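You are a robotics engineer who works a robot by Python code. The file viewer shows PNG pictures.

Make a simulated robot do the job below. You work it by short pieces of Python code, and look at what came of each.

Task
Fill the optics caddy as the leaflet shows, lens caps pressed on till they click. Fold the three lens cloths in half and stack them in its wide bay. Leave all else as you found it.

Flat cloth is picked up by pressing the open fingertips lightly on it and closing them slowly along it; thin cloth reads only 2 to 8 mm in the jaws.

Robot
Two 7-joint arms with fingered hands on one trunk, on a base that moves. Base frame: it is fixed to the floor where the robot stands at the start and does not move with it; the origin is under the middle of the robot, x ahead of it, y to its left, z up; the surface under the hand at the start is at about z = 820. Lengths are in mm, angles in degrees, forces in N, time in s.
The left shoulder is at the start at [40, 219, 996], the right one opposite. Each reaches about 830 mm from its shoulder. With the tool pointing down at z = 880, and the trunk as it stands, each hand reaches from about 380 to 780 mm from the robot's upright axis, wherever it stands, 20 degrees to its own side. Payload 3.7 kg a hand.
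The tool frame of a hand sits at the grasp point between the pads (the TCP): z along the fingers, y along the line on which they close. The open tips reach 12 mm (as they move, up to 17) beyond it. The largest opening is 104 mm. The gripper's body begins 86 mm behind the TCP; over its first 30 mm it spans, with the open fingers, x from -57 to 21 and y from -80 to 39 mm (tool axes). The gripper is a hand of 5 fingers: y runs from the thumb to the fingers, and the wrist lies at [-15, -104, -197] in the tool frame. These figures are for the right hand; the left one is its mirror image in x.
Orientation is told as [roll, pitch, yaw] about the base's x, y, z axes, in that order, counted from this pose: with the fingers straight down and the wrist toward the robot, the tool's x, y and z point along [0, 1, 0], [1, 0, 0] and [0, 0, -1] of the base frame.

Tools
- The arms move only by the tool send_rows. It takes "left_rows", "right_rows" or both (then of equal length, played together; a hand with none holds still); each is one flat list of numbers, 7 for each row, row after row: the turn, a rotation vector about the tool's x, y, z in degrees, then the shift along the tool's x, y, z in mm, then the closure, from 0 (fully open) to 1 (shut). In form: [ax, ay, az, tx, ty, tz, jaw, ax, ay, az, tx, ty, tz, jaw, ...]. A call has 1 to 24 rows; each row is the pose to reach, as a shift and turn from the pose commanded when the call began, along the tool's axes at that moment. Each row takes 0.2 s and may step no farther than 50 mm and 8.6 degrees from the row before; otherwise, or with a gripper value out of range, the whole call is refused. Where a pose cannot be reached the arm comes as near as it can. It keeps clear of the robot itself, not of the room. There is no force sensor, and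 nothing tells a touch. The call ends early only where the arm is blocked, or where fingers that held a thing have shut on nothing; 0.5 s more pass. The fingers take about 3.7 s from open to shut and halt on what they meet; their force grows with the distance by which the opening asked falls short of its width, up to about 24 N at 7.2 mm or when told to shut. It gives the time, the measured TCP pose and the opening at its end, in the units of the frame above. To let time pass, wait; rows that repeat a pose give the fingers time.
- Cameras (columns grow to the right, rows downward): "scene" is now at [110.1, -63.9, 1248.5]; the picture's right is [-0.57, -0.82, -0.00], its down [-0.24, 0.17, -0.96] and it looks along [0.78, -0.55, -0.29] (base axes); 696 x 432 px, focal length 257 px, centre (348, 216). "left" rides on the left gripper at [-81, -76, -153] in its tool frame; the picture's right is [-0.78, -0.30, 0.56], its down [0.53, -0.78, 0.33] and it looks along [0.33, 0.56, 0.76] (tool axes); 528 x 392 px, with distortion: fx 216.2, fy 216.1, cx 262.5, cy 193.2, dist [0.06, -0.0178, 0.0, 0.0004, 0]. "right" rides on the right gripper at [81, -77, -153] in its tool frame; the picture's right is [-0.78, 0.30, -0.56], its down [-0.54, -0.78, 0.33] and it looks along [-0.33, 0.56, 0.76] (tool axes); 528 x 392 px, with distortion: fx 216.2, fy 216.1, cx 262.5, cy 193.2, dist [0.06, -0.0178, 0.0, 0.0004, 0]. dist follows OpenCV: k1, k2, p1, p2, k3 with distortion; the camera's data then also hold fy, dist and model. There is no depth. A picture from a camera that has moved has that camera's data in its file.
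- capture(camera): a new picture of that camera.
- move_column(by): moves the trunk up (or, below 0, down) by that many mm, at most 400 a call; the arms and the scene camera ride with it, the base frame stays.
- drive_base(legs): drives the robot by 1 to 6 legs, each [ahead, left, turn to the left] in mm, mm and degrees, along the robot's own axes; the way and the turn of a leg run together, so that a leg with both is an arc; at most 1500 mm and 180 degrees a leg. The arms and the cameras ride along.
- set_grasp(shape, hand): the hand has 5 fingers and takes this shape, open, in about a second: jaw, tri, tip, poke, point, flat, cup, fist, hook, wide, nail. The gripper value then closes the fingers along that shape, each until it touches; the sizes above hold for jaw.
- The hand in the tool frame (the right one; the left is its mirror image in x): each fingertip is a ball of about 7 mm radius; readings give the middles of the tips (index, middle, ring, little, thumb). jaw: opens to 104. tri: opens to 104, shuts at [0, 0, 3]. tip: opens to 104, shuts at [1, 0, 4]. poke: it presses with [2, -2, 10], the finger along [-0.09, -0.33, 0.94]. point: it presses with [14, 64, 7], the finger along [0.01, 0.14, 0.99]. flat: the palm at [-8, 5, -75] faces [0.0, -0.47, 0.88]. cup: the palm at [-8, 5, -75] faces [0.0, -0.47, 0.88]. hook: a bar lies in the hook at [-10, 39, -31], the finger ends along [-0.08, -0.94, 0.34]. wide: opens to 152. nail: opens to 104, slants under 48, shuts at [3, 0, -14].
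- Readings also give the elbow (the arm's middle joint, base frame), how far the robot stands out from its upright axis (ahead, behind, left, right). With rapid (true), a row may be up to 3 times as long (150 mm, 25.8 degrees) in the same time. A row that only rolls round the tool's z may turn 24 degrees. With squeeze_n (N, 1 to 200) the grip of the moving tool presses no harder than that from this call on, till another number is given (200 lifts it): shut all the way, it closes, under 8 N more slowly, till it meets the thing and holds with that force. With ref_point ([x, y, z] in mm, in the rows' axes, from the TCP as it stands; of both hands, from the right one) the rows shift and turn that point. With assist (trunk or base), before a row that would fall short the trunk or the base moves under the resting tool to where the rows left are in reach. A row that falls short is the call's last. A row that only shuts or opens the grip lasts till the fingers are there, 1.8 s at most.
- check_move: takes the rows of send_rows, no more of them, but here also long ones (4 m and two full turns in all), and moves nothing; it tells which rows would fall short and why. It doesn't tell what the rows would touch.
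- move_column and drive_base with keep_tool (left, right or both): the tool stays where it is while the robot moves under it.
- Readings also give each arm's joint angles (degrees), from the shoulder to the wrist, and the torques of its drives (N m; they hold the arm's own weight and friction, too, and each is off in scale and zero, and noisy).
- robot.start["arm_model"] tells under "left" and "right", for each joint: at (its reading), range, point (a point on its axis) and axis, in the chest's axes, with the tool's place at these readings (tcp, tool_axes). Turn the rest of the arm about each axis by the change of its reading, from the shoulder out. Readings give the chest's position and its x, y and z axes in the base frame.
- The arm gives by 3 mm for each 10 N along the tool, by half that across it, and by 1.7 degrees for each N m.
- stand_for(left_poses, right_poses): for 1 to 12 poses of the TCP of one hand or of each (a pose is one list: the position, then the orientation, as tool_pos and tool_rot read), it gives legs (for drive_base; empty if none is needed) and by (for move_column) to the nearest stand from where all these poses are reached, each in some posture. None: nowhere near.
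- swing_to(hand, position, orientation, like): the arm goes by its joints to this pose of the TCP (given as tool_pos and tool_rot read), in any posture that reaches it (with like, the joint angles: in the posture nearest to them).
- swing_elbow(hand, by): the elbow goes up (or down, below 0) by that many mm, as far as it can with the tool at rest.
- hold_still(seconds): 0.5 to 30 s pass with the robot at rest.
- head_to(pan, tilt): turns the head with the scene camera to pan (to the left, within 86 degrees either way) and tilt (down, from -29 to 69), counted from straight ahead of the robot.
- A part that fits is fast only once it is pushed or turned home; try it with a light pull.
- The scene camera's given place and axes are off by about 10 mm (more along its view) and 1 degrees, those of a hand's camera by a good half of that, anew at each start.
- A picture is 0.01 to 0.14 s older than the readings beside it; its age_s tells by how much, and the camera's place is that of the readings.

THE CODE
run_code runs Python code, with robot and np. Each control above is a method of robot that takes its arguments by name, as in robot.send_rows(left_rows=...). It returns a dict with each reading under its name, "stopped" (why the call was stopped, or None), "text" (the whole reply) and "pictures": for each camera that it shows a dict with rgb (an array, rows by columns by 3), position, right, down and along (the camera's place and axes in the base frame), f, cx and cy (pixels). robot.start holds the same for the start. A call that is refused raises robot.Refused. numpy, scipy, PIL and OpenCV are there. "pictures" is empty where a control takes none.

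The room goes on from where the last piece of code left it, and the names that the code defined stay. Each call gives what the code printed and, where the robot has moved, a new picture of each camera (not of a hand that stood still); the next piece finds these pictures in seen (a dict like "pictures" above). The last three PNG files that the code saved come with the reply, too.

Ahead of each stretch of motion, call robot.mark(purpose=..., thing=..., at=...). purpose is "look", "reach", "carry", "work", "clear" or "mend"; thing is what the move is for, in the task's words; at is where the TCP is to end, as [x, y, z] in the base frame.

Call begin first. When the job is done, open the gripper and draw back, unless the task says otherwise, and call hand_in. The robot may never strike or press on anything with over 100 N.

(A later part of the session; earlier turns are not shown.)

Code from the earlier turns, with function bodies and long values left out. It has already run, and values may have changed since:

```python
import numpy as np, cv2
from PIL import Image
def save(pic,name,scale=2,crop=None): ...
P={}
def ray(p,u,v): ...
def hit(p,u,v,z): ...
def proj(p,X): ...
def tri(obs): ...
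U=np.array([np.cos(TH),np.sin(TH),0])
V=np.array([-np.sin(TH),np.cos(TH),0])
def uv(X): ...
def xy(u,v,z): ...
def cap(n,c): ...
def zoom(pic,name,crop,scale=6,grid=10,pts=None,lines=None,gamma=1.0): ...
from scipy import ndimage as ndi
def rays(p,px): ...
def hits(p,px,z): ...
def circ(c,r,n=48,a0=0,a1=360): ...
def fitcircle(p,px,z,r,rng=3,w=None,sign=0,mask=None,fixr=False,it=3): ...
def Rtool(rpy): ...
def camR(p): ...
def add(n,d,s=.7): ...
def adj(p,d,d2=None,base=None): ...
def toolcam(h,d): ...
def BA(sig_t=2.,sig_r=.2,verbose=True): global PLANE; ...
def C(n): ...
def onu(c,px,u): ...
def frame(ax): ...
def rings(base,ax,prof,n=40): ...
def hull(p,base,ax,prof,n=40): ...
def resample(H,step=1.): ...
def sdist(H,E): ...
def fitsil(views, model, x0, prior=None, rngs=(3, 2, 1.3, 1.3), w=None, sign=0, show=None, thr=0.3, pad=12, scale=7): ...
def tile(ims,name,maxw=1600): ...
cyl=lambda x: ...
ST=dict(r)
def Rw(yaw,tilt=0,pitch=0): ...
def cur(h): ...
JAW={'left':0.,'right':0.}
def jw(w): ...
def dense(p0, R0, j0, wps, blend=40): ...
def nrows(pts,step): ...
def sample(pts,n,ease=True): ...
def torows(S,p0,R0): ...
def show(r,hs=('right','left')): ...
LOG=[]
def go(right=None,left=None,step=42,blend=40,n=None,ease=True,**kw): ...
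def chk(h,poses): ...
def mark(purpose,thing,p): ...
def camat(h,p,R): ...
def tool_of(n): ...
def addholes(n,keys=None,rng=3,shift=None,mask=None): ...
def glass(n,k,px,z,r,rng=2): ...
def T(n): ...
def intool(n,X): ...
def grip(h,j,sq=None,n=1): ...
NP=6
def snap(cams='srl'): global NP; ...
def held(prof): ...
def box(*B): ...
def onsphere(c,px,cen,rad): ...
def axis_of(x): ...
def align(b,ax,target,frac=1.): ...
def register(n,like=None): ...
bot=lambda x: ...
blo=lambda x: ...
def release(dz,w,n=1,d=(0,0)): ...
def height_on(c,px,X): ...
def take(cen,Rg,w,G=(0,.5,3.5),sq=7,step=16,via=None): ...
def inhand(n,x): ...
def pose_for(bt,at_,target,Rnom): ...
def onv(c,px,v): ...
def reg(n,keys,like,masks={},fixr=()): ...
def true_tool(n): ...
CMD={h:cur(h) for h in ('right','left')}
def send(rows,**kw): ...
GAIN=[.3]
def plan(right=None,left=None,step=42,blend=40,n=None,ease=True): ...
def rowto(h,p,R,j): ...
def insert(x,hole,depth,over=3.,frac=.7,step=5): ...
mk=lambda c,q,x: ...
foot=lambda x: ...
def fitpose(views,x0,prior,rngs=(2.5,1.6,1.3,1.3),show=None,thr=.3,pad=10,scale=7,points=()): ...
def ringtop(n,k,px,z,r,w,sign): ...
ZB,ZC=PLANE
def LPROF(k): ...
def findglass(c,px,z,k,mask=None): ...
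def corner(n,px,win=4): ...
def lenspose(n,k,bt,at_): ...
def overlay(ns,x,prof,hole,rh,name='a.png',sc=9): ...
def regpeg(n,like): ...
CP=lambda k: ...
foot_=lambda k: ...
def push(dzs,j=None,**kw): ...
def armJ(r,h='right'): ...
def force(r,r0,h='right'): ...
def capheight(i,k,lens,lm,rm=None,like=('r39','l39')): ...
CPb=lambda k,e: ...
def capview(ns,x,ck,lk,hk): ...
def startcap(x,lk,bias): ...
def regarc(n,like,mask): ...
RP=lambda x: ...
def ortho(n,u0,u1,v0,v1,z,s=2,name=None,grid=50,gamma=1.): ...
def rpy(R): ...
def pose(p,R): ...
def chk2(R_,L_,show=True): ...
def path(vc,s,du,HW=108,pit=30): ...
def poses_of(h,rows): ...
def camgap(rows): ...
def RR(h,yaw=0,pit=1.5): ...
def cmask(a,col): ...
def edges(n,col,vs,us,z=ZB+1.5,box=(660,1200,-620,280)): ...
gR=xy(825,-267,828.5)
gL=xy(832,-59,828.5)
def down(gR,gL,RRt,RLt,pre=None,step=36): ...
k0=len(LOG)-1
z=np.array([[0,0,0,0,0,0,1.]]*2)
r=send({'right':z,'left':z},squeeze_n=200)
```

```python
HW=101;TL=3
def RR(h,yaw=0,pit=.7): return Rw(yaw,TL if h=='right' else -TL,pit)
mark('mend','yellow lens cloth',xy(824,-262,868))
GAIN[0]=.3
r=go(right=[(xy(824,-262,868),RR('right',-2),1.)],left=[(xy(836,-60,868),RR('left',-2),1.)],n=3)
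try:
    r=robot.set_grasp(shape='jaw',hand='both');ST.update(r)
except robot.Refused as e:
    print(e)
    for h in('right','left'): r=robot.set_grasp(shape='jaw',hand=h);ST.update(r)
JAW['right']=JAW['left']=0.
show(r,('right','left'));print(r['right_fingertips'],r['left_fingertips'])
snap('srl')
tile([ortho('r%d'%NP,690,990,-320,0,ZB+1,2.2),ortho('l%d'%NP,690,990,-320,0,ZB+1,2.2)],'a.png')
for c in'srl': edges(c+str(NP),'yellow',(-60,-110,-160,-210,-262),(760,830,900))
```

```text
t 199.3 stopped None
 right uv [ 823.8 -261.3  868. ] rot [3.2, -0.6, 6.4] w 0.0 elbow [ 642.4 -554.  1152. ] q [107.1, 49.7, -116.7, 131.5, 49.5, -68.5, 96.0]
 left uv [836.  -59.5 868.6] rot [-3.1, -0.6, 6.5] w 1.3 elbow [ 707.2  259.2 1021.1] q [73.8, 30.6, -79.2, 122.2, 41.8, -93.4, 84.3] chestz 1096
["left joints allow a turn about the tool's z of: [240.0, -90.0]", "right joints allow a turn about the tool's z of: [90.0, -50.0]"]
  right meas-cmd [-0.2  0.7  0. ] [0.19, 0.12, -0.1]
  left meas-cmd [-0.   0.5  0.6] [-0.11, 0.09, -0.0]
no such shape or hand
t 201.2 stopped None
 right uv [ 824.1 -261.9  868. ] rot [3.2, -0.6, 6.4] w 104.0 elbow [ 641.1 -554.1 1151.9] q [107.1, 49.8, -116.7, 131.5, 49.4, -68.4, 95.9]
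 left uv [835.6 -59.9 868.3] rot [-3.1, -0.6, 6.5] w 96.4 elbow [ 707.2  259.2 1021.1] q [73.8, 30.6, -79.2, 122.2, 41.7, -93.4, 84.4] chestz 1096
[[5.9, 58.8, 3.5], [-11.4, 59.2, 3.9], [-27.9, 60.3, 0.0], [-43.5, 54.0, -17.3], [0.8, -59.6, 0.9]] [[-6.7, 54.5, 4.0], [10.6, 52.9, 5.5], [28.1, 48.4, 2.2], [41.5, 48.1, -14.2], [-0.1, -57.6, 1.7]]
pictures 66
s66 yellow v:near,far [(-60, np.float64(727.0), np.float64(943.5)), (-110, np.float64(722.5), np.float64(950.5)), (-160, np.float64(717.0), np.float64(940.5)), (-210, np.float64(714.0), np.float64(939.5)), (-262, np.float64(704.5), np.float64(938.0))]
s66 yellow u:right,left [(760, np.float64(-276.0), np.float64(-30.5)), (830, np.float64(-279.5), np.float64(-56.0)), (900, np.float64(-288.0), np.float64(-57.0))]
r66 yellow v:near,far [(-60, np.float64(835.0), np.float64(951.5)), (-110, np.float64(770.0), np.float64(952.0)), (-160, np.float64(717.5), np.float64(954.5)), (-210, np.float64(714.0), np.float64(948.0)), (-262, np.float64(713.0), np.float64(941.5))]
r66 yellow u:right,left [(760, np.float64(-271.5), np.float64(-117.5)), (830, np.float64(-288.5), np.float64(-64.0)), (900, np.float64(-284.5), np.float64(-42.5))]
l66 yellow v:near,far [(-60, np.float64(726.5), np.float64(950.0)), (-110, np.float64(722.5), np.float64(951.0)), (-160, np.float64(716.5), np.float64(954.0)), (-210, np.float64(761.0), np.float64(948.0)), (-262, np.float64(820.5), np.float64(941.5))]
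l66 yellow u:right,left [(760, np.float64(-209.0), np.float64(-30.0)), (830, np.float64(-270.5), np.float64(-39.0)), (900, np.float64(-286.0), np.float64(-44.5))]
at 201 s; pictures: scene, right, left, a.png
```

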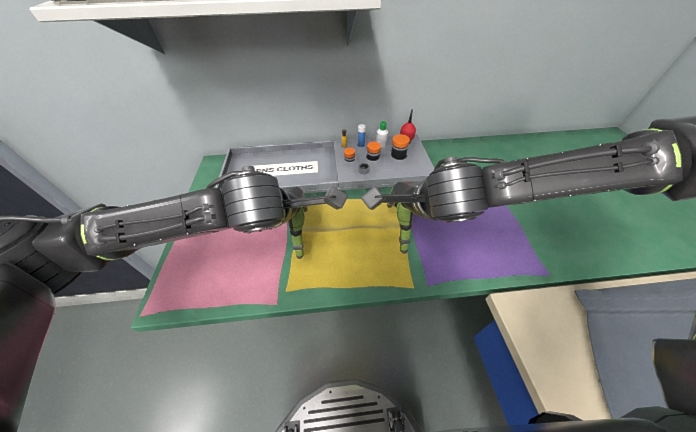

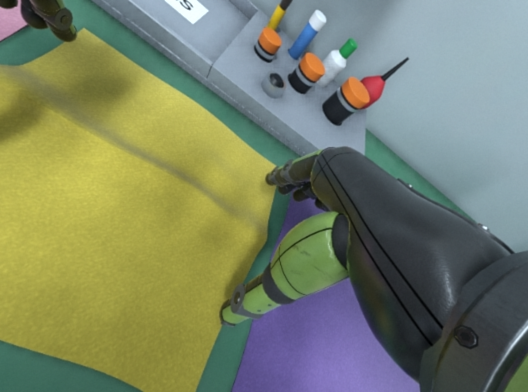

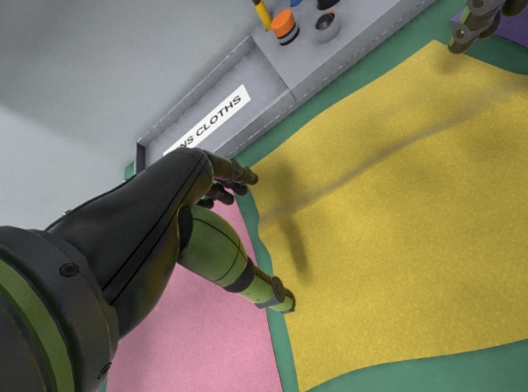

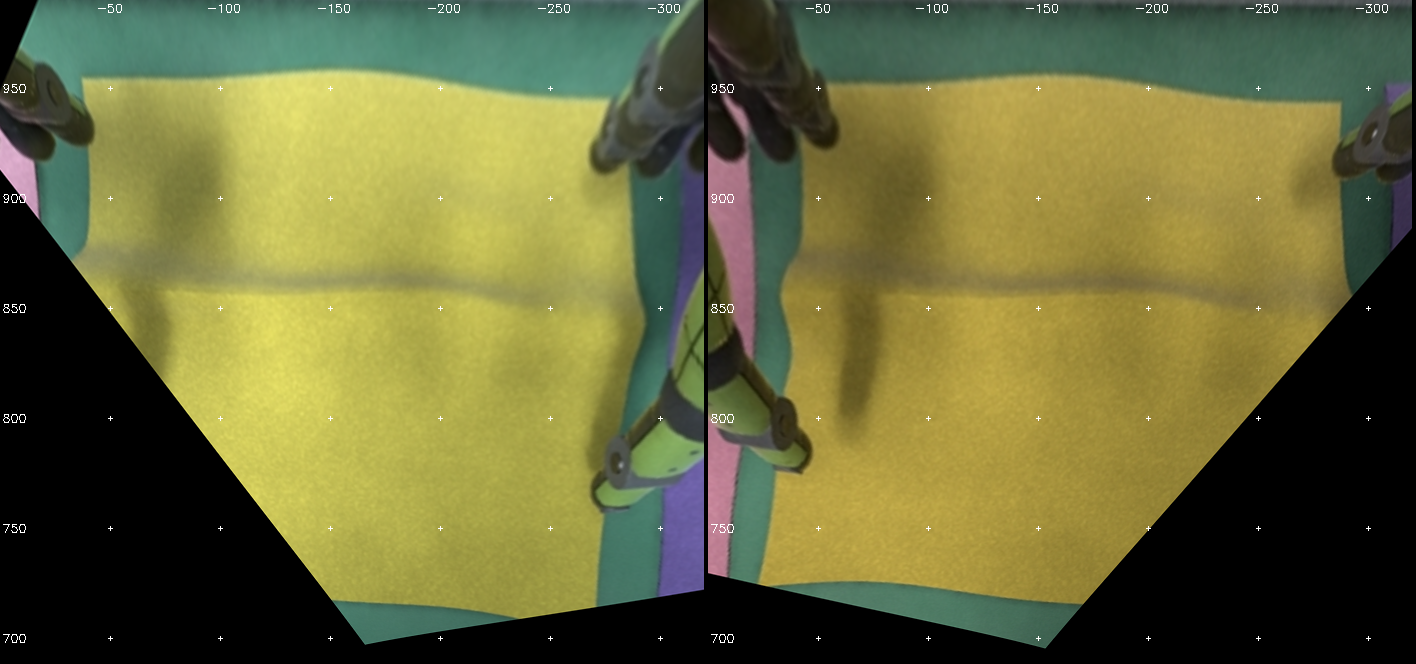

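```python
def RR(h,yaw=0,pit=1.): return Rw(yaw,TL if h=='right' else -TL,pit)
gR=xy(823.5,-262,828);gL=xy(838.5,-60,829)
mark('mend','yellow lens cloth',gR)
rows={}
for h,g,w in(('right',gR,80),('left',gL,68)):
    R=RR(h,-3);ws=np.linspace(104,w,6)[1:].tolist()+[w,w]
    rows[h]=np.array([rowto(h,g+[0,0,d],R,jw(x)) for d,x in zip((35,28,21,15,9,4,0),ws)])
k0=len(LOG)-1
GAIN[0]=0
r=send(rows)
for h in('right','left'): print(h,force(LOG[-1],LOG[k0],h),r[h+'_fingertips'])
snap('srl')
tile([ortho('r%d'%NP,690,990,-320,0,ZB+1,2.2),ortho('l%d'%NP,690,990,-320,0,ZB+1,2.2)],'a.png')
```

```text
t 203.3 stopped None
 right uv [ 823.9 -261.5  831.2] rot [3.2, -0.9, 5.5] w 81.5 elbow [ 651.  -549.3 1129. ] q [100.7, 48.5, -118.2, 130.1, 41.6, -68.2, 100.0]
 left uv [838.2 -60.8 833.2] rot [-3.3, -0.9, 5.5] w 66.7 elbow [ 699.3  261.6 1001. ] q [69.7, 31.1, -81.9, 120.4, 36.3, -88.9, 83.7] chestz 1096
["left joints allow a turn about the tool's z of: [240.0, -90.0]", "right joints allow a turn about the tool's z of: [90.0, -50.0]"]
  right meas-cmd [0.4 0.5 3.2] [0.19, 0.12, 0.0]
  left meas-cmd [-0.3 -0.8  4.2] [-0.31, 0.07, -0.0]
right [ 0.4 -0.7  4.7] [[5.8, 47.1, 3.9], [-11.1, 47.3, 2.7], [-28.2, 45.3, -0.6], [-43.2, 46.8, -14.2], [-0.9, -48.0, 2.9]]
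left [-0.  -0.7  5.8] [[-6.4, 41.0, 3.7], [11.0, 38.8, 3.6], [27.1, 42.0, 0.0], [41.3, 40.8, -12.0], [0.2, -41.9, 3.7]]
pictures 67
at 203 s; pictures: scene, right, left, a.png
```

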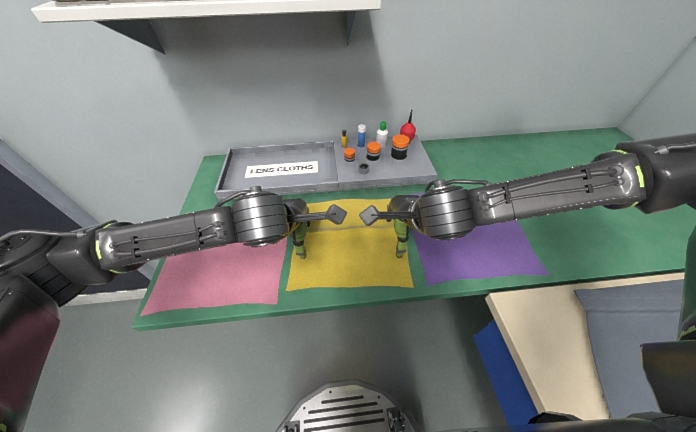

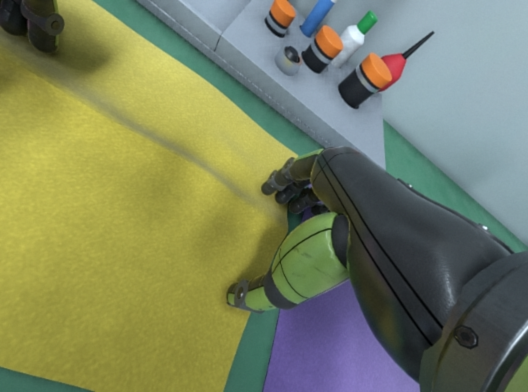

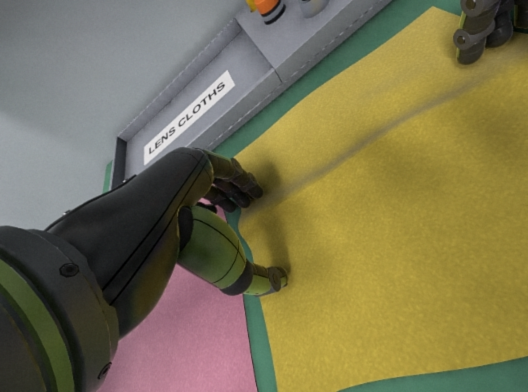

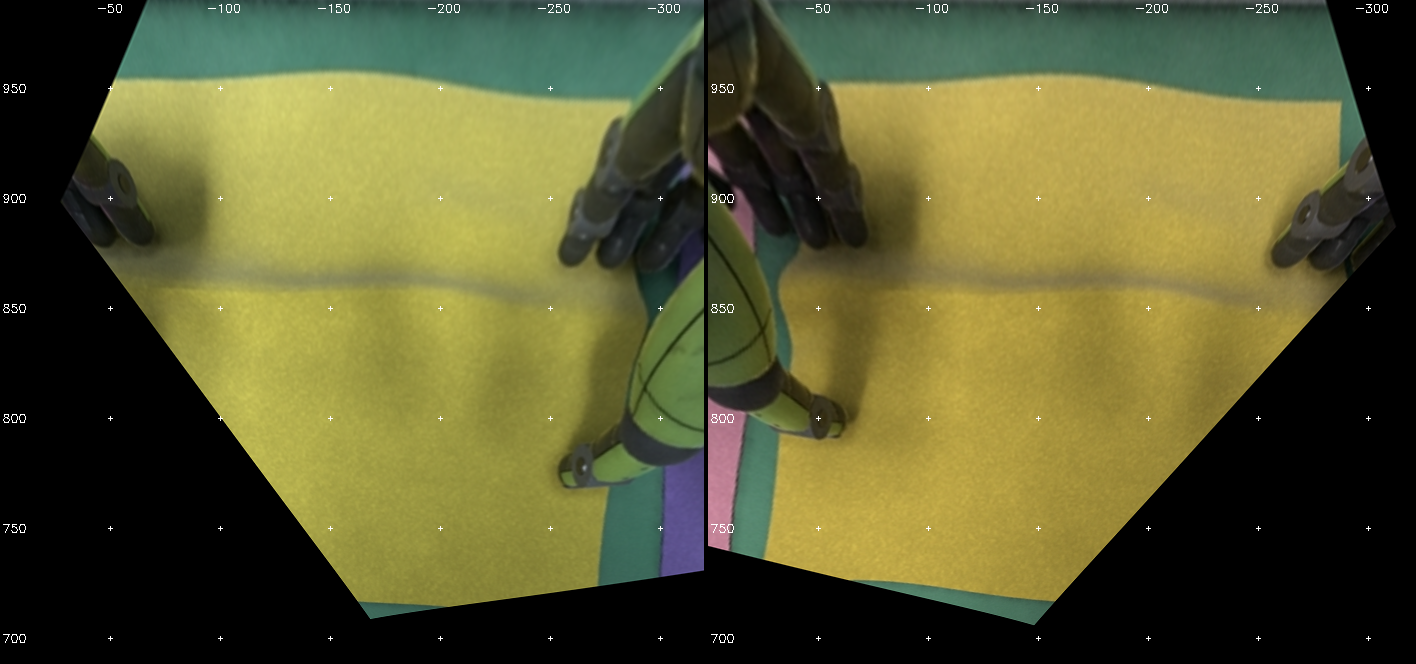

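```python
mark('work','yellow lens cloth',gR)
def jrows(w0,w1,n): return np.array([[0,0,0,0,0,0,jw(x)] for x in np.linspace(w0,w1,n+1)[1:]],float)
r=send({'right':jrows(80,40,9),'left':jrows(68,36,9)},squeeze_n=12)
for h in('right','left'): print(h,force(LOG[-1],LOG[k0],h),r[h+'_fingertips'])
snap('srl')
tile([ortho('r%d'%NP,690,990,-320,0,ZB+1,2.2),ortho('l%d'%NP,690,990,-320,0,ZB+1,2.2)],'a.png')
for c in'srl': edges(c+str(NP),'yellow',(-60,-110,-160,-210,-262),(760,830,900))
```

```text
t 207.8 stopped None
 right uv [ 825.8 -261.8  831.8] rot [3.2, -1.3, 5.4] w 40.3 elbow [ 651.  -549.4 1127.9] q [100.7, 48.6, -118.1, 130.2, 41.0, -68.4, 100.2]
 left uv [839.5 -61.5 832.3] rot [-3.3, -1.5, 5.5] w 28.1 elbow [ 699.4  262.6 1001. ] q [69.6, 31.2, -82.1, 120.6, 35.5, -88.9, 83.9] chestz 1096
["left joints allow a turn about the tool's z of: [240.0, -90.0]", "right joints allow a turn about the tool's z of: [90.0, -50.0]"]
  right meas-cmd [2.3 0.2 3.8] [0.23, -0.28, -0.1]
  left meas-cmd [ 1.  -1.5  3.3] [-0.25, -0.53, -0.01]
right [ 3.  -0.2  4.3] [[5.6, 27.5, 4.1], [-11.0, 27.2, 3.6], [-26.4, 27.2, -0.2], [-42.7, 30.0, -12.1], [0.3, -25.5, 2.0]]
left [ 4.5 -2.3  3.5] [[-6.6, 19.8, 4.4], [10.4, 23.4, 3.0], [27.6, 18.1, 0.2], [42.8, 20.0, -11.3], [-0.7, -16.7, 1.4]]
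pictures 68
s68 yellow v:near,far [(-60, np.float64(754.0), np.float64(890.5)), (-110, np.float64(749.0), np.float64(895.0)), (-160, np.float64(742.5), np.float64(946.0)), (-210, np.float64(738.0), np.float64(940.5)), (-262, np.float64(728.5), np.float64(936.5))]
s68 yellow u:right,left [(760, np.float64(-272.5), np.float64(-27.5)), (830, np.float64(-272.0), np.float64(-36.5)), (900, np.float64(-258.0), np.float64(-161.5))]
r68 yellow v:near,far [(-60, np.float64(894.0), np.float64(936.5)), (-110, np.float64(789.5), np.float64(939.5)), (-160, np.float64(742.5), np.float64(943.5)), (-210, np.float64(739.0), np.float64(938.0)), (-262, np.float64(728.5), np.float64(933.5))]
r68 yellow u:right,left [(760, np.float64(-271.0), np.float64(-132.0)), (830, np.float64(-284.5), np.float64(-80.0)), (900, np.float64(-266.0), np.float64(-52.0))]
l68 yellow v:near,far [(-60, np.float64(754.0), np.float64(936.5)), (-110, np.float64(749.0), np.float64(939.5)), (-160, np.float64(742.0), np.float64(944.0)), (-210, np.float64(776.5), np.float64(938.5)), (-262, np.float64(833.5), np.float64(934.5))]
l68 yellow u:right,left [(760, np.float64(-195.0), np.float64(-27.5)), (830, np.float64(-259.0), np.float64(-37.5)), (900, np.float64(-285.0), np.float64(-56.0))]
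at 208 s; pictures: scene, right, left, a.png
```

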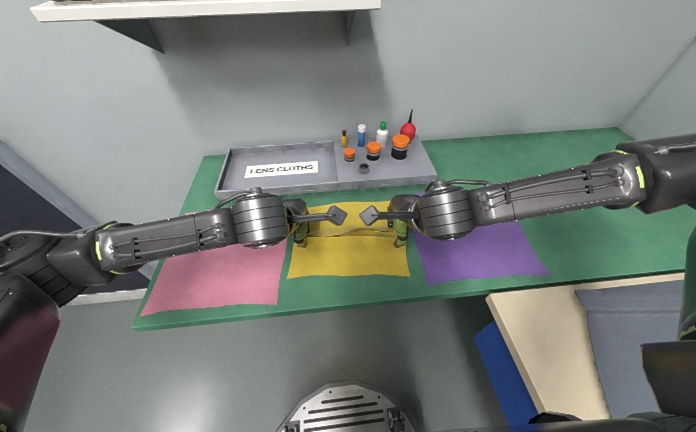

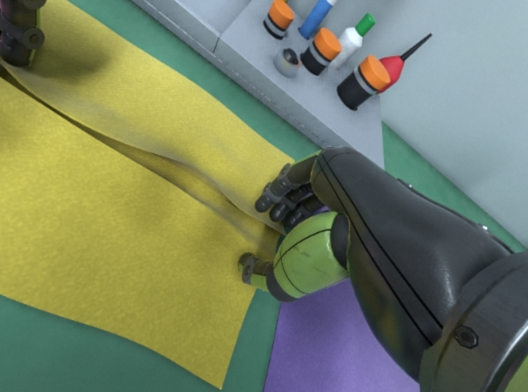

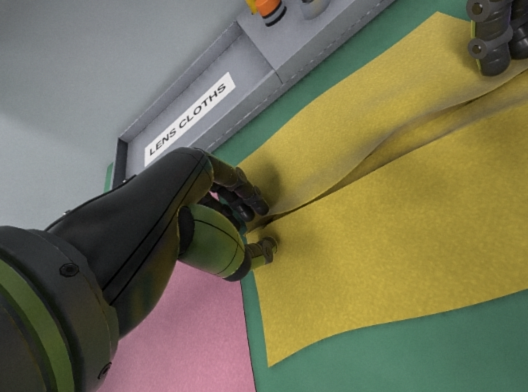

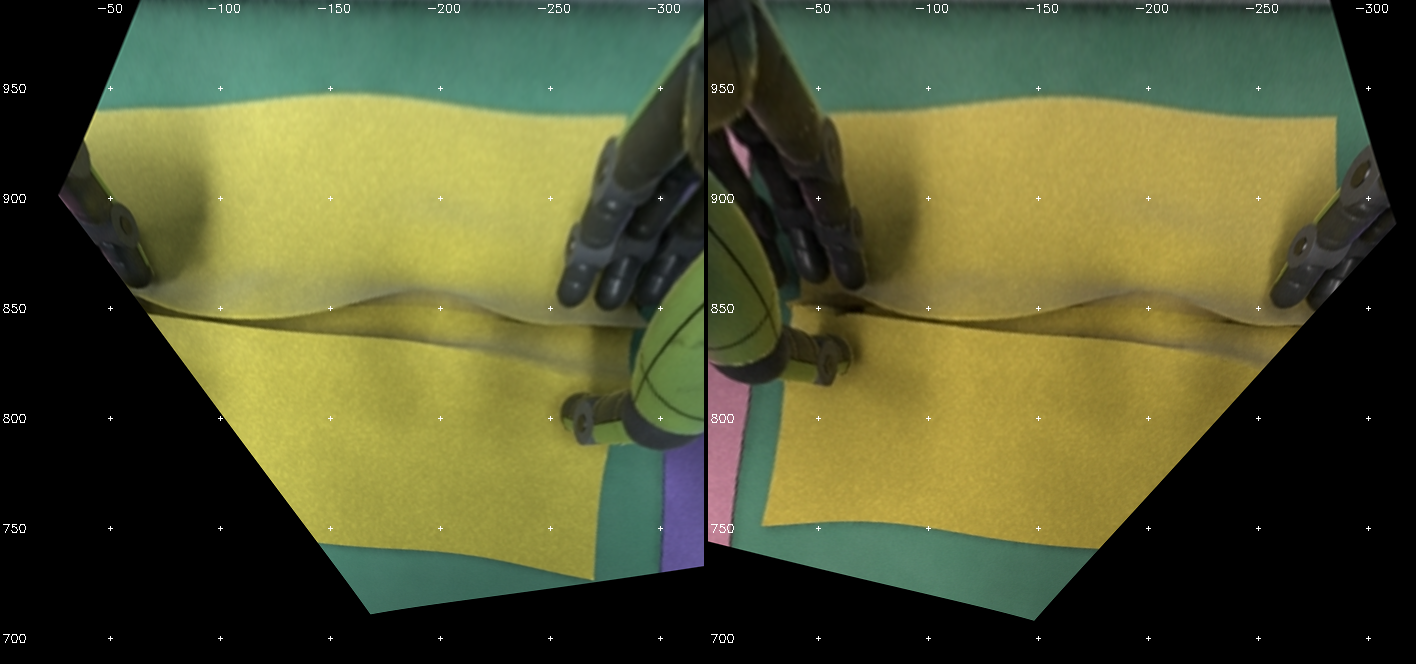

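```python
def orth(n,us,vs,z,du=0,dv=0):
    c=T(n);UU,VV=np.meshgrid(us+du,vs+dv,indexing='ij');X=UU[...,None]*U+VV[...,None]*V+np.array([0,0,z])
    px=proj(c,X.reshape(-1,3)).reshape(UU.shape+(2,)).astype(np.float32)
    g=P[n]['rgb'].astype(np.float32)[...,:2].mean(-1)
    return cv2.remap(g,px[...,0],px[...,1],cv2.INTER_CUBIC)
def hp(a,s=(3,3)):
    a=np.log(np.maximum(a,1));a=ndi.gaussian_filter(a,.8);return a-ndi.gaussian_filter1d(a,6,axis=1)
def calib(nr,nl,us,vs,z):
    A=hp(orth(nr,us,vs,z));best=[]
    for du in np.arange(-4,4.1,.5):
        for dv in np.arange(-4,4.1,.5):
            B=hp(orth(nl,us,vs,z,du,dv));best.append((float((A*B).sum()/np.sqrt((A*A).sum()*(B*B).sum())),du,dv))
    return max(best)
print(calib('r68','l68',np.arange(770,815,.5),np.arange(-185,-135,.5),ZB+1.5),calib('r68','l68',np.arange(875,920,.5),np.arange(-220,-110,.5),ZB+1.5))
print(calib('r67','l67',np.arange(770,815,.5),np.arange(-185,-135,.5),ZB+1.5),calib('r67','l67',np.arange(875,920,.5),np.arange(-220,-110,.5),ZB+1.5))
zoom(P['r68'],'a.png',(0,40,300,300),4.5,gamma=1.3);zoom(P['l68'],'b.png',(228,40,528,300),4.5,gamma=1.)
```

```text
(0.8569188714027405, np.float64(-0.5), np.float64(-0.5)) (0.7399541139602661, np.float64(-1.0), np.float64(-0.5))
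(0.8551326394081116, np.float64(-0.5), np.float64(-0.5)) (0.7623096704483032, np.float64(-1.0), np.float64(-0.5))
at 208 s; pictures: a.png, b.png
```

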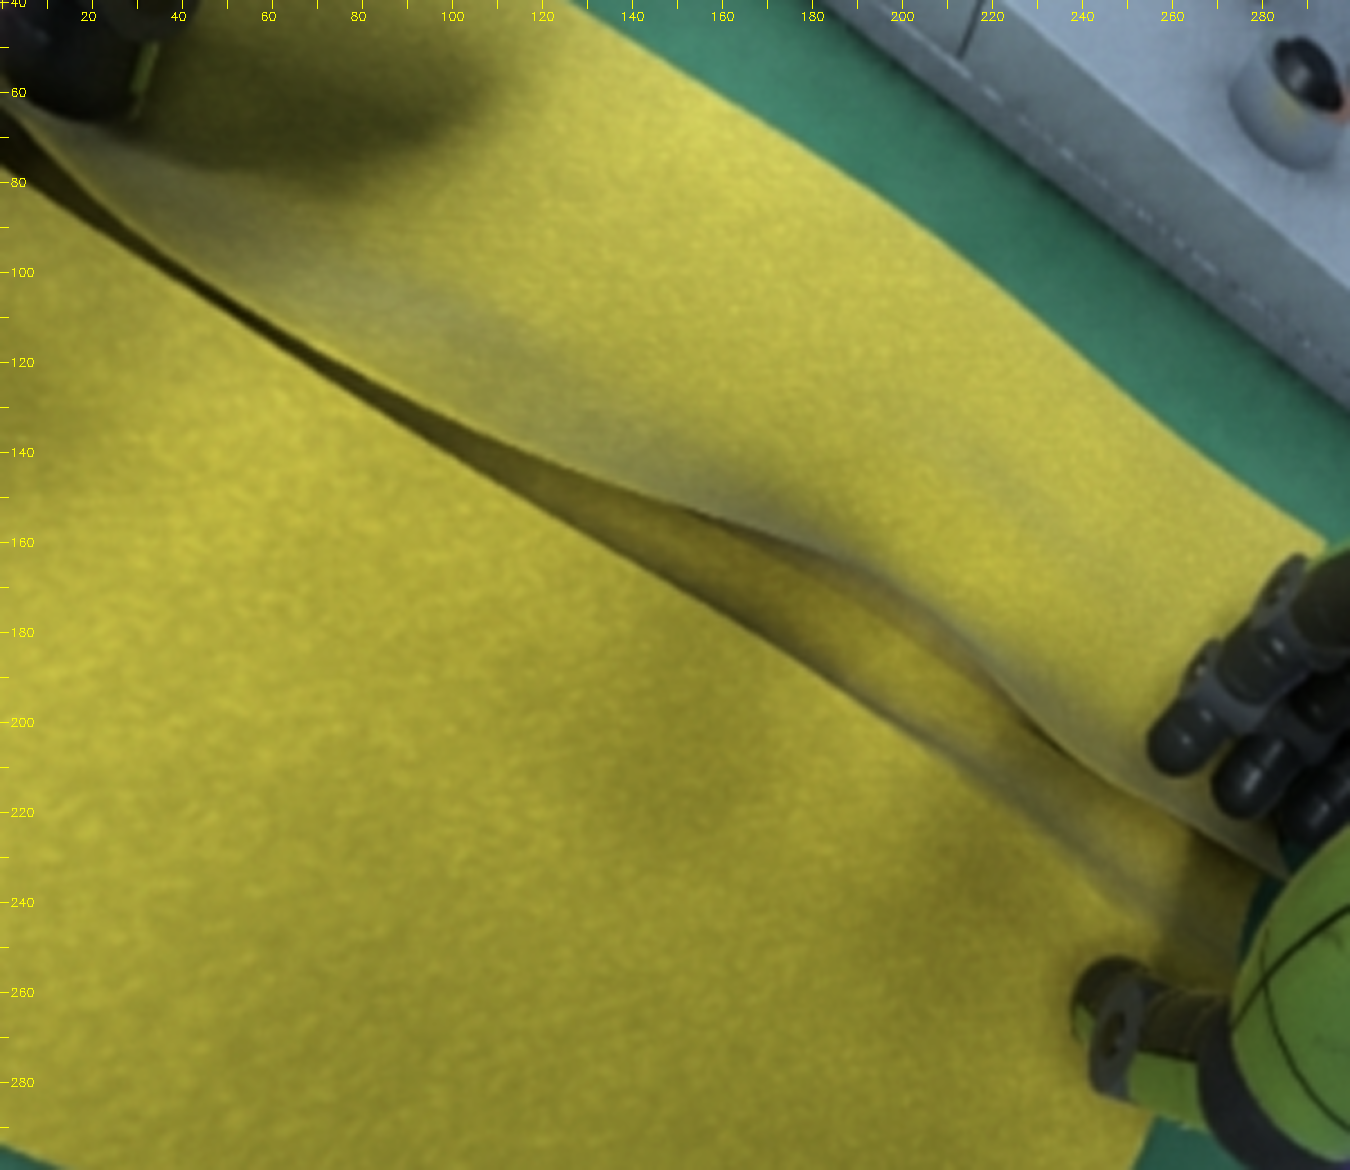

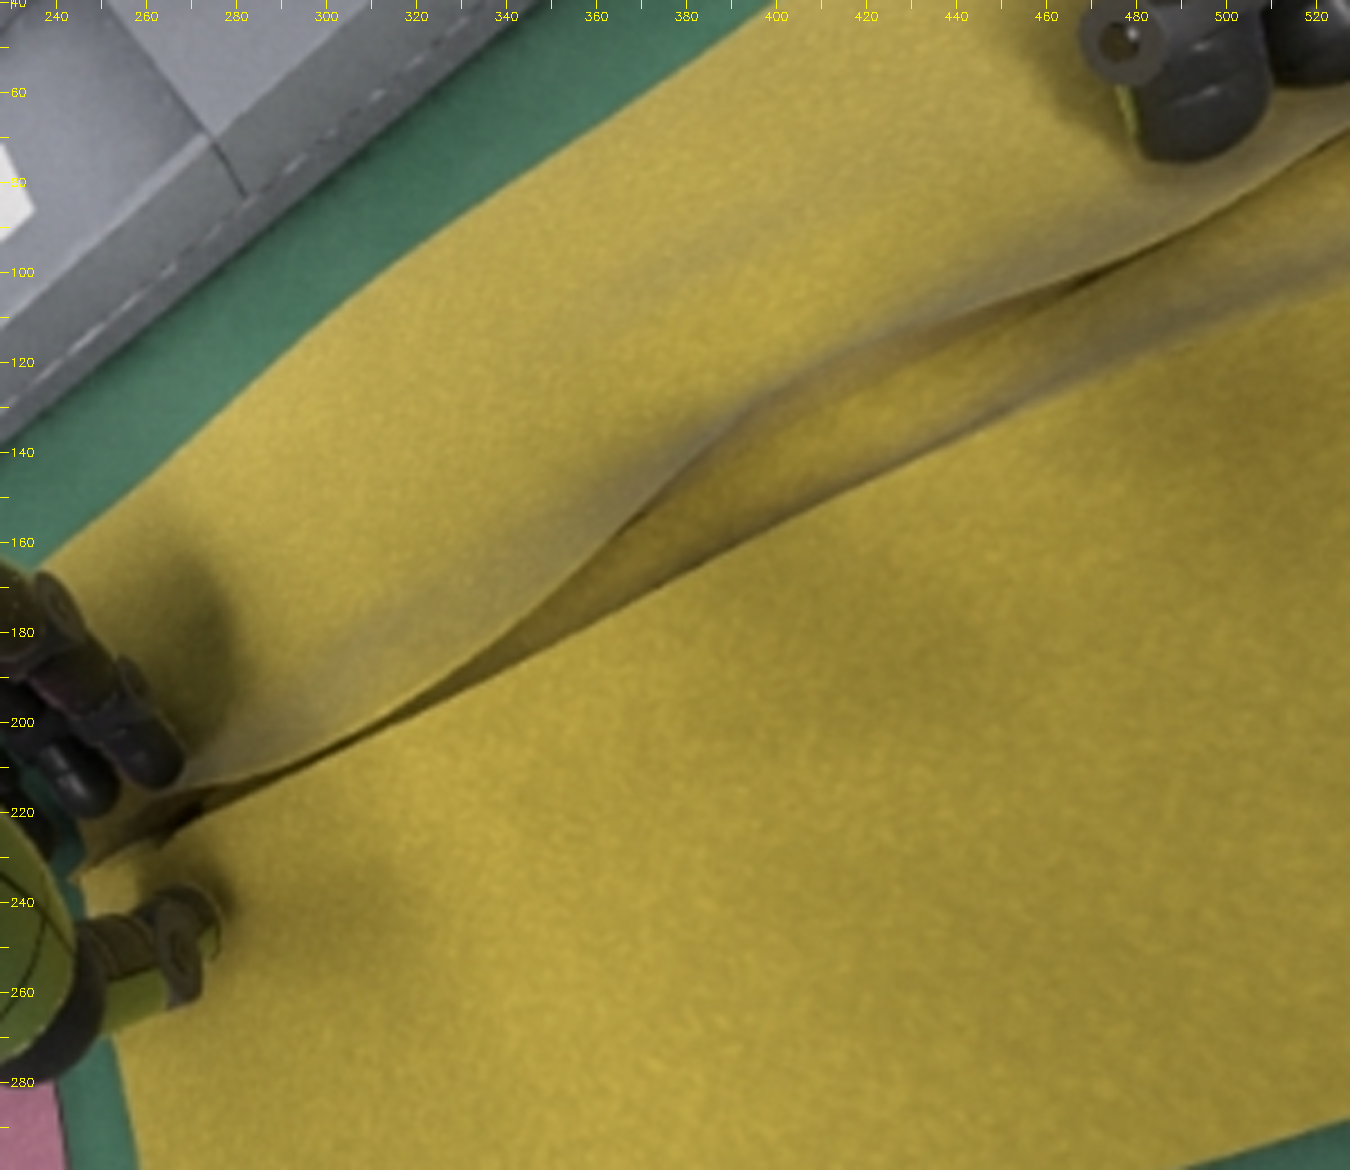

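```python
def profile(nr,nl,v0,hw,u0,u1,zs,du=-.6,dv=-.5,su=1.5):
    us=np.arange(u0,u1,.5);vs=np.arange(v0-hw-8,v0+hw+8,.5);out=[]
    for z in zs:
        A=hp(orth(nr,us,vs,z))[:,16:-16];B=hp(orth(nl,us,vs,z,du,dv))[:,16:-16]
        A=A-A.mean(1,keepdims=True);B=B-B.mean(1,keepdims=True)
        f=lambda X:ndi.gaussian_filter1d(X.sum(1),su)
        out.append(f(A*B)/np.sqrt(f(A*A)*f(B*B)+1e-12))
    return np.array(out)
def pimg(nr,nl,vlist,u0=780,u1=900,z0=812,z1=856,hw=14,sc=3):
    ims=[]
    for v0 in vlist:
        zs=np.arange(z1,z0,-.5);o=profile(nr,nl,v0,hw,u0,u1,zs)
        a=cv2.resize((np.clip(o,0,1)**2*255).astype(np.uint8),None,fx=sc,fy=sc);a=np.dstack([a]*3).copy()
        for u in range(u0,u1,10):
            x=int((u-u0)*2*sc);cv2.line(a,(x,0),(x,6),(255,255,0));cv2.putText(a,str(u),(x-12,18),0,.35,(255,255,0))
        for z in range(-(-z0//10)*10,z1,10):
            y=int((z1-z)*2*sc);cv2.line(a,(0,y),(6,y),(255,255,0));cv2.putText(a,str(z),(8,y+3),0,.35,(255,255,0))
        cv2.putText(a,'%s v=%d'%(nr,v0),(60,40),0,.5,(0,255,255));ims.append(a)
    return np.vstack(ims)
Image.fromarray(np.hstack([pimg('r67','l67',(-110,-150,-190,-225)),pimg('r68','l68',(-110,-150,-190,-225))])).save('a.png')
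```

```text
at 208 s; pictures: a.png
```

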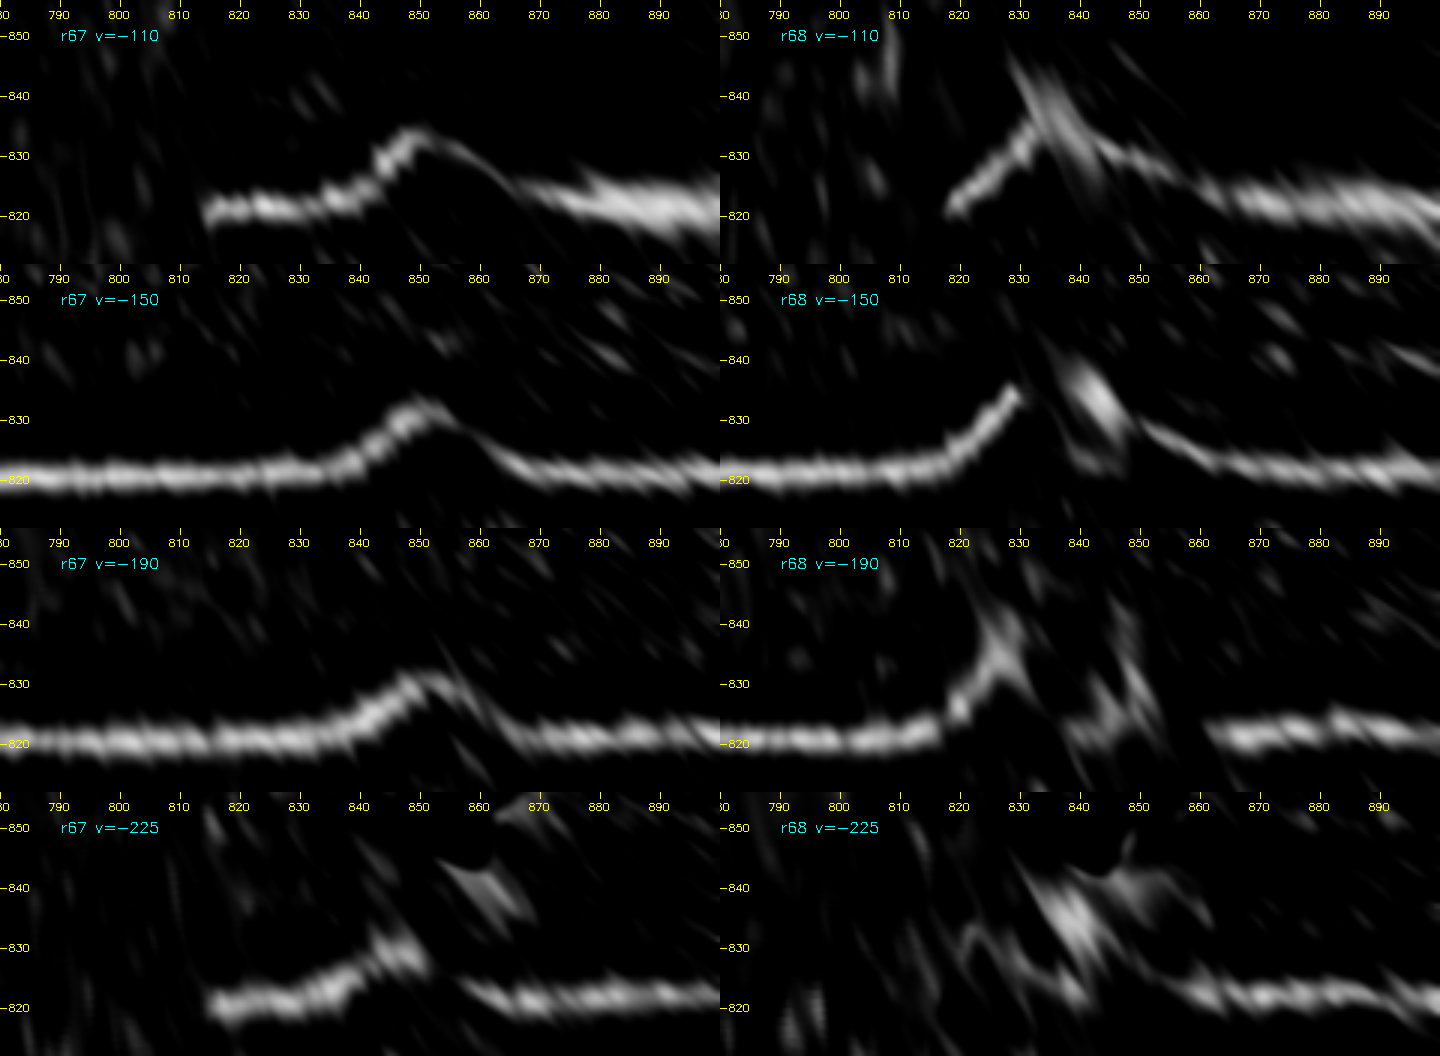

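```python
def jz(h,w0,w1,n,dz):
    p,R=CMD[h];return np.array([rowto(h,p+[0,0,dz],R,jw(x)) for x in np.linspace(w0,w1,n+1)[1:]])
r=send({'right':jz('right',40,20,4,2),'left':jz('left',36,16,4,2)})
for h in('right','left'): print(h,force(LOG[-1],LOG[k0],h),r[h+'_fingertips'])
snap('srl')
tile([ortho('r%d'%NP,690,990,-320,0,ZB+1,2.2),ortho('l%d'%NP,690,990,-320,0,ZB+1,2.2)],'a.png')
for c in'srl': edges(c+str(NP),'yellow',(-60,-110,-160,-210,-262),(780,))
tile([zoom(P['r%d'%NP],None,(180,150,330,300),4.5,gamma=.8),zoom(P['l%d'%NP],None,(198,150,348,300),4.5,gamma=.7)],'b.png')
```

```text
t 209.3 stopped None
 right uv [ 823.9 -262.   830.9] rot [3.2, -1.1, 5.5] w 20.1 elbow [ 651.  -549.4 1127.9] q [100.6, 48.7, -118.2, 130.4, 41.1, -68.5, 100.3]
 left uv [839.6 -61.1 832.8] rot [-3.3, -1.5, 5.5] w 19.1 elbow [ 698.4  262.8 1001.1] q [69.7, 31.2, -82.1, 120.7, 35.6, -89.0, 83.9] chestz 1096
["left joints allow a turn about the tool's z of: [240.0, -90.0]", "right joints allow a turn about the tool's z of: [90.0, -50.0]"]
  right meas-cmd [0.4 0.  0.9] [0.21, -0.08, 0.0]
  left meas-cmd [ 1.1 -1.1  1.8] [-0.25, -0.53, -0.01]
right [ 1.6 -0.   1. ] [[6.5, 13.7, 2.2], [-11.0, 15.6, 3.2], [-27.1, 13.4, 0.0], [-42.4, 15.4, -11.5], [1.2, -5.8, -1.6]]
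left [ 4.7 -1.7  1.5] [[-5.9, 15.4, 3.1], [11.3, 18.0, 3.4], [27.1, 14.0, 0.6], [42.7, 16.2, -12.4], [-0.9, -5.4, -0.4]]
pictures 69
s69 yellow v:near,far [(-60, np.float64(764.0), np.float64(867.5)), (-110, np.float64(760.5), np.float64(893.5)), (-160, np.float64(754.0), np.float64(940.5)), (-210, np.float64(752.5), np.float64(934.0)), (-262, np.float64(744.0), np.float64(929.0))]
s69 yellow u:right,left [(780, np.float64(-275.0), np.float64(-30.0))]
r69 yellow v:near,far [(-60, np.float64(856.0), np.float64(856.0)), (-110, np.float64(788.5), np.float64(848.5)), (-160, np.float64(754.5), np.float64(850.0)), (-210, np.float64(752.0), np.float64(848.0)), (-262, np.float64(744.0), np.float64(837.0))]
r69 yellow u:right,left [(780, np.float64(-273.0), np.float64(-116.5))]
code102:4: RuntimeWarning: overflow encountered in cast
  px=proj(c,X.reshape(-1,3)).reshape(UU.shape+(2,)).astype(np.float32)
l69 yellow v:near,far [(-60, np.float64(763.5), np.float64(932.5)), (-110, np.float64(760.0), np.float64(935.0)), (-160, np.float64(754.0), np.float64(938.5)), (-210, np.float64(776.5), np.float64(932.5)), (-262, np.float64(834.0), np.float64(927.0))]
l69 yellow u:right,left [(780, np.float64(-213.0), np.float64(-30.0))]
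at 209 s; pictures: scene, right, left, a.png, b.png
```

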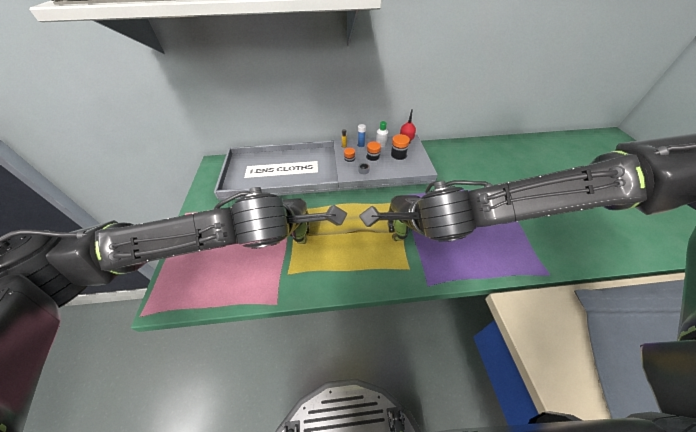

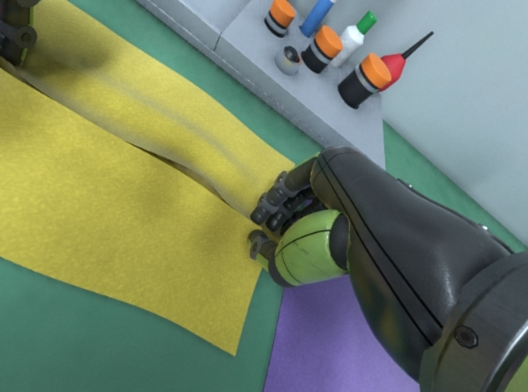

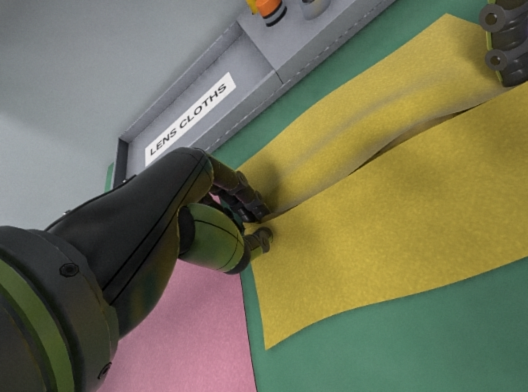

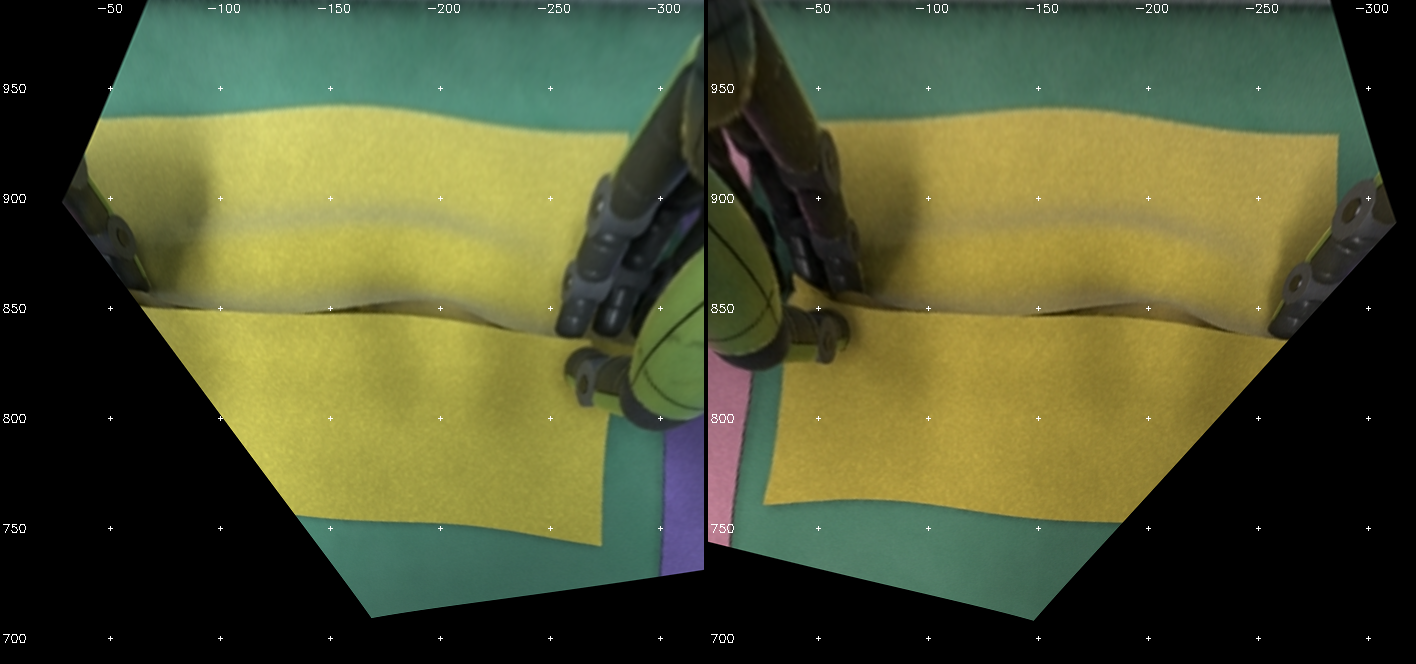

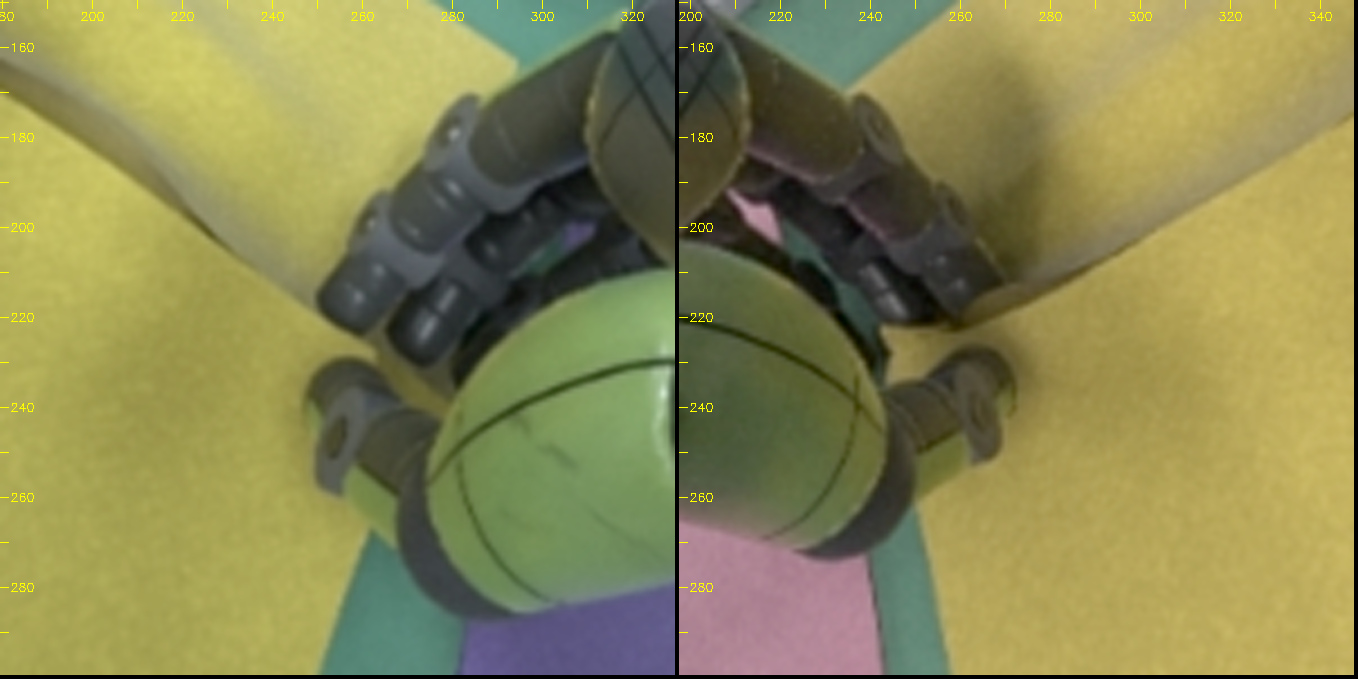

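```python
def uvp(X): X=np.asarray(X,float);return np.array([X@U,X@V,X[2]])
def ftrow(h,uf,ut,v,z,R):
    return rowto(h,xy((uf+ut)/2,v,z),R,jw(uf-ut-14))
def ftrows(h,a,b,n,R=None):
    R=CMD[h][1] if R is None else R;a=np.array(a,float);b=np.array(b,float)
    return np.array([ftrow(h,*(a+(b-a)*t),R) for t in np.arange(1,n+1)/n])
def tipsuv(h):
    p,R=cur(h);return [np.round(uvp(p+R@np.array(f)),1).tolist() for f in np.array(ST[h+'_fingertips'])[[0,1,4]]]
for h in CMD: print(h,uv(CMD[h][0]),tipsuv(h))
mark('mend','yellow lens cloth',xy(808,-262,830))
r=send({'right':ftrows('right',(840.5,806.5,-262,829.5),(843,775,-262,829),9),'left':ftrows('left',(853.5,823.5,-60,830.5),(856,775,-60,830),9)})
for h in('right','left'): print(h,force(LOG[-1],LOG[k0],h),tipsuv(h))
snap('srl')
tile([ortho('r%d'%NP,690,990,-320,0,ZB+1,2.2),ortho('l%d'%NP,690,990,-320,0,ZB+1,2.2)],'a.png')
for c in'sl': edges(c+str(NP),'yellow',(-60,-110,-160,-210,-262),(780,))
Image.fromarray(pimg('r%d'%NP,'l%d'%NP,(-110,-150,-190,-225),u0=760,u1=920)).save('b.png')
```

```text
right [ 823.5 -262.   830. ] [[838.0, -256.1, 829.3], [839.0, -273.6, 827.4], [818.2, -260.5, 832.5]]
left [838.5 -60.  831. ] [[854.7, -67.9, 830.4], [858.3, -50.9, 829.2], [834.1, -61.7, 833.1]]
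t 211.8 stopped None
 right uv [ 808.1 -261.3  831.7] rot [3.3, -0.7, 5.5] w 53.8 elbow [ 648.8 -550.9 1132. ] q [101.6, 49.0, -119.7, 133.2, 40.6, -69.5, 102.4]
 left uv [815.2 -60.7 833.1] rot [-3.3, -1.3, 5.5] w 70.6 elbow [696.6 263.  997.1] q [68.6, 31.4, -82.4, 125.1, 34.6, -92.2, 86.5] chestz 1096
["left joints allow a turn about the tool's z of: [240.0, -90.0]", "right joints allow a turn about the tool's z of: [90.0, -50.0]"]
  right meas-cmd [-0.9  0.7  2.7] [0.27, 0.33, 0.0]
  left meas-cmd [-0.3 -0.7  3.1] [-0.27, -0.33, -0.01]
right [-1.9  0.3  4.2] [[837.1, -256.6, 828.3], [844.5, -274.4, 829.3], [773.2, -259.9, 827.4]]
left [-2.2 -0.6  5.1] [[848.6, -68.3, 830.4], [856.7, -51.4, 829.8], [767.4, -58.1, 828.3]]
pictures 70
s70 yellow v:near,far [(-60, np.float64(732.0), np.float64(888.0)), (-110, np.float64(739.5), np.float64(935.0)), (-160, np.float64(739.0), np.float64(938.5)), (-210, np.float64(733.0), np.float64(932.5)), (-262, np.float64(715.5), np.float64(926.5))]
s70 yellow u:right,left [(780, np.float64(-259.0), np.float64(-33.5))]
l70 yellow v:near,far [(-60, np.float64(732.5), np.float64(925.5)), (-110, np.float64(738.5), np.float64(928.0)), (-160, np.float64(738.0), np.float64(932.0)), (-210, np.float64(749.0), np.float64(927.0)), (-262, np.float64(806.5), np.float64(921.5))]
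l70 yellow u:right,left [(780, np.float64(-238.0), np.float64(-40.5))]
at 212 s; pictures: scene, right, left, a.png, b.png
```

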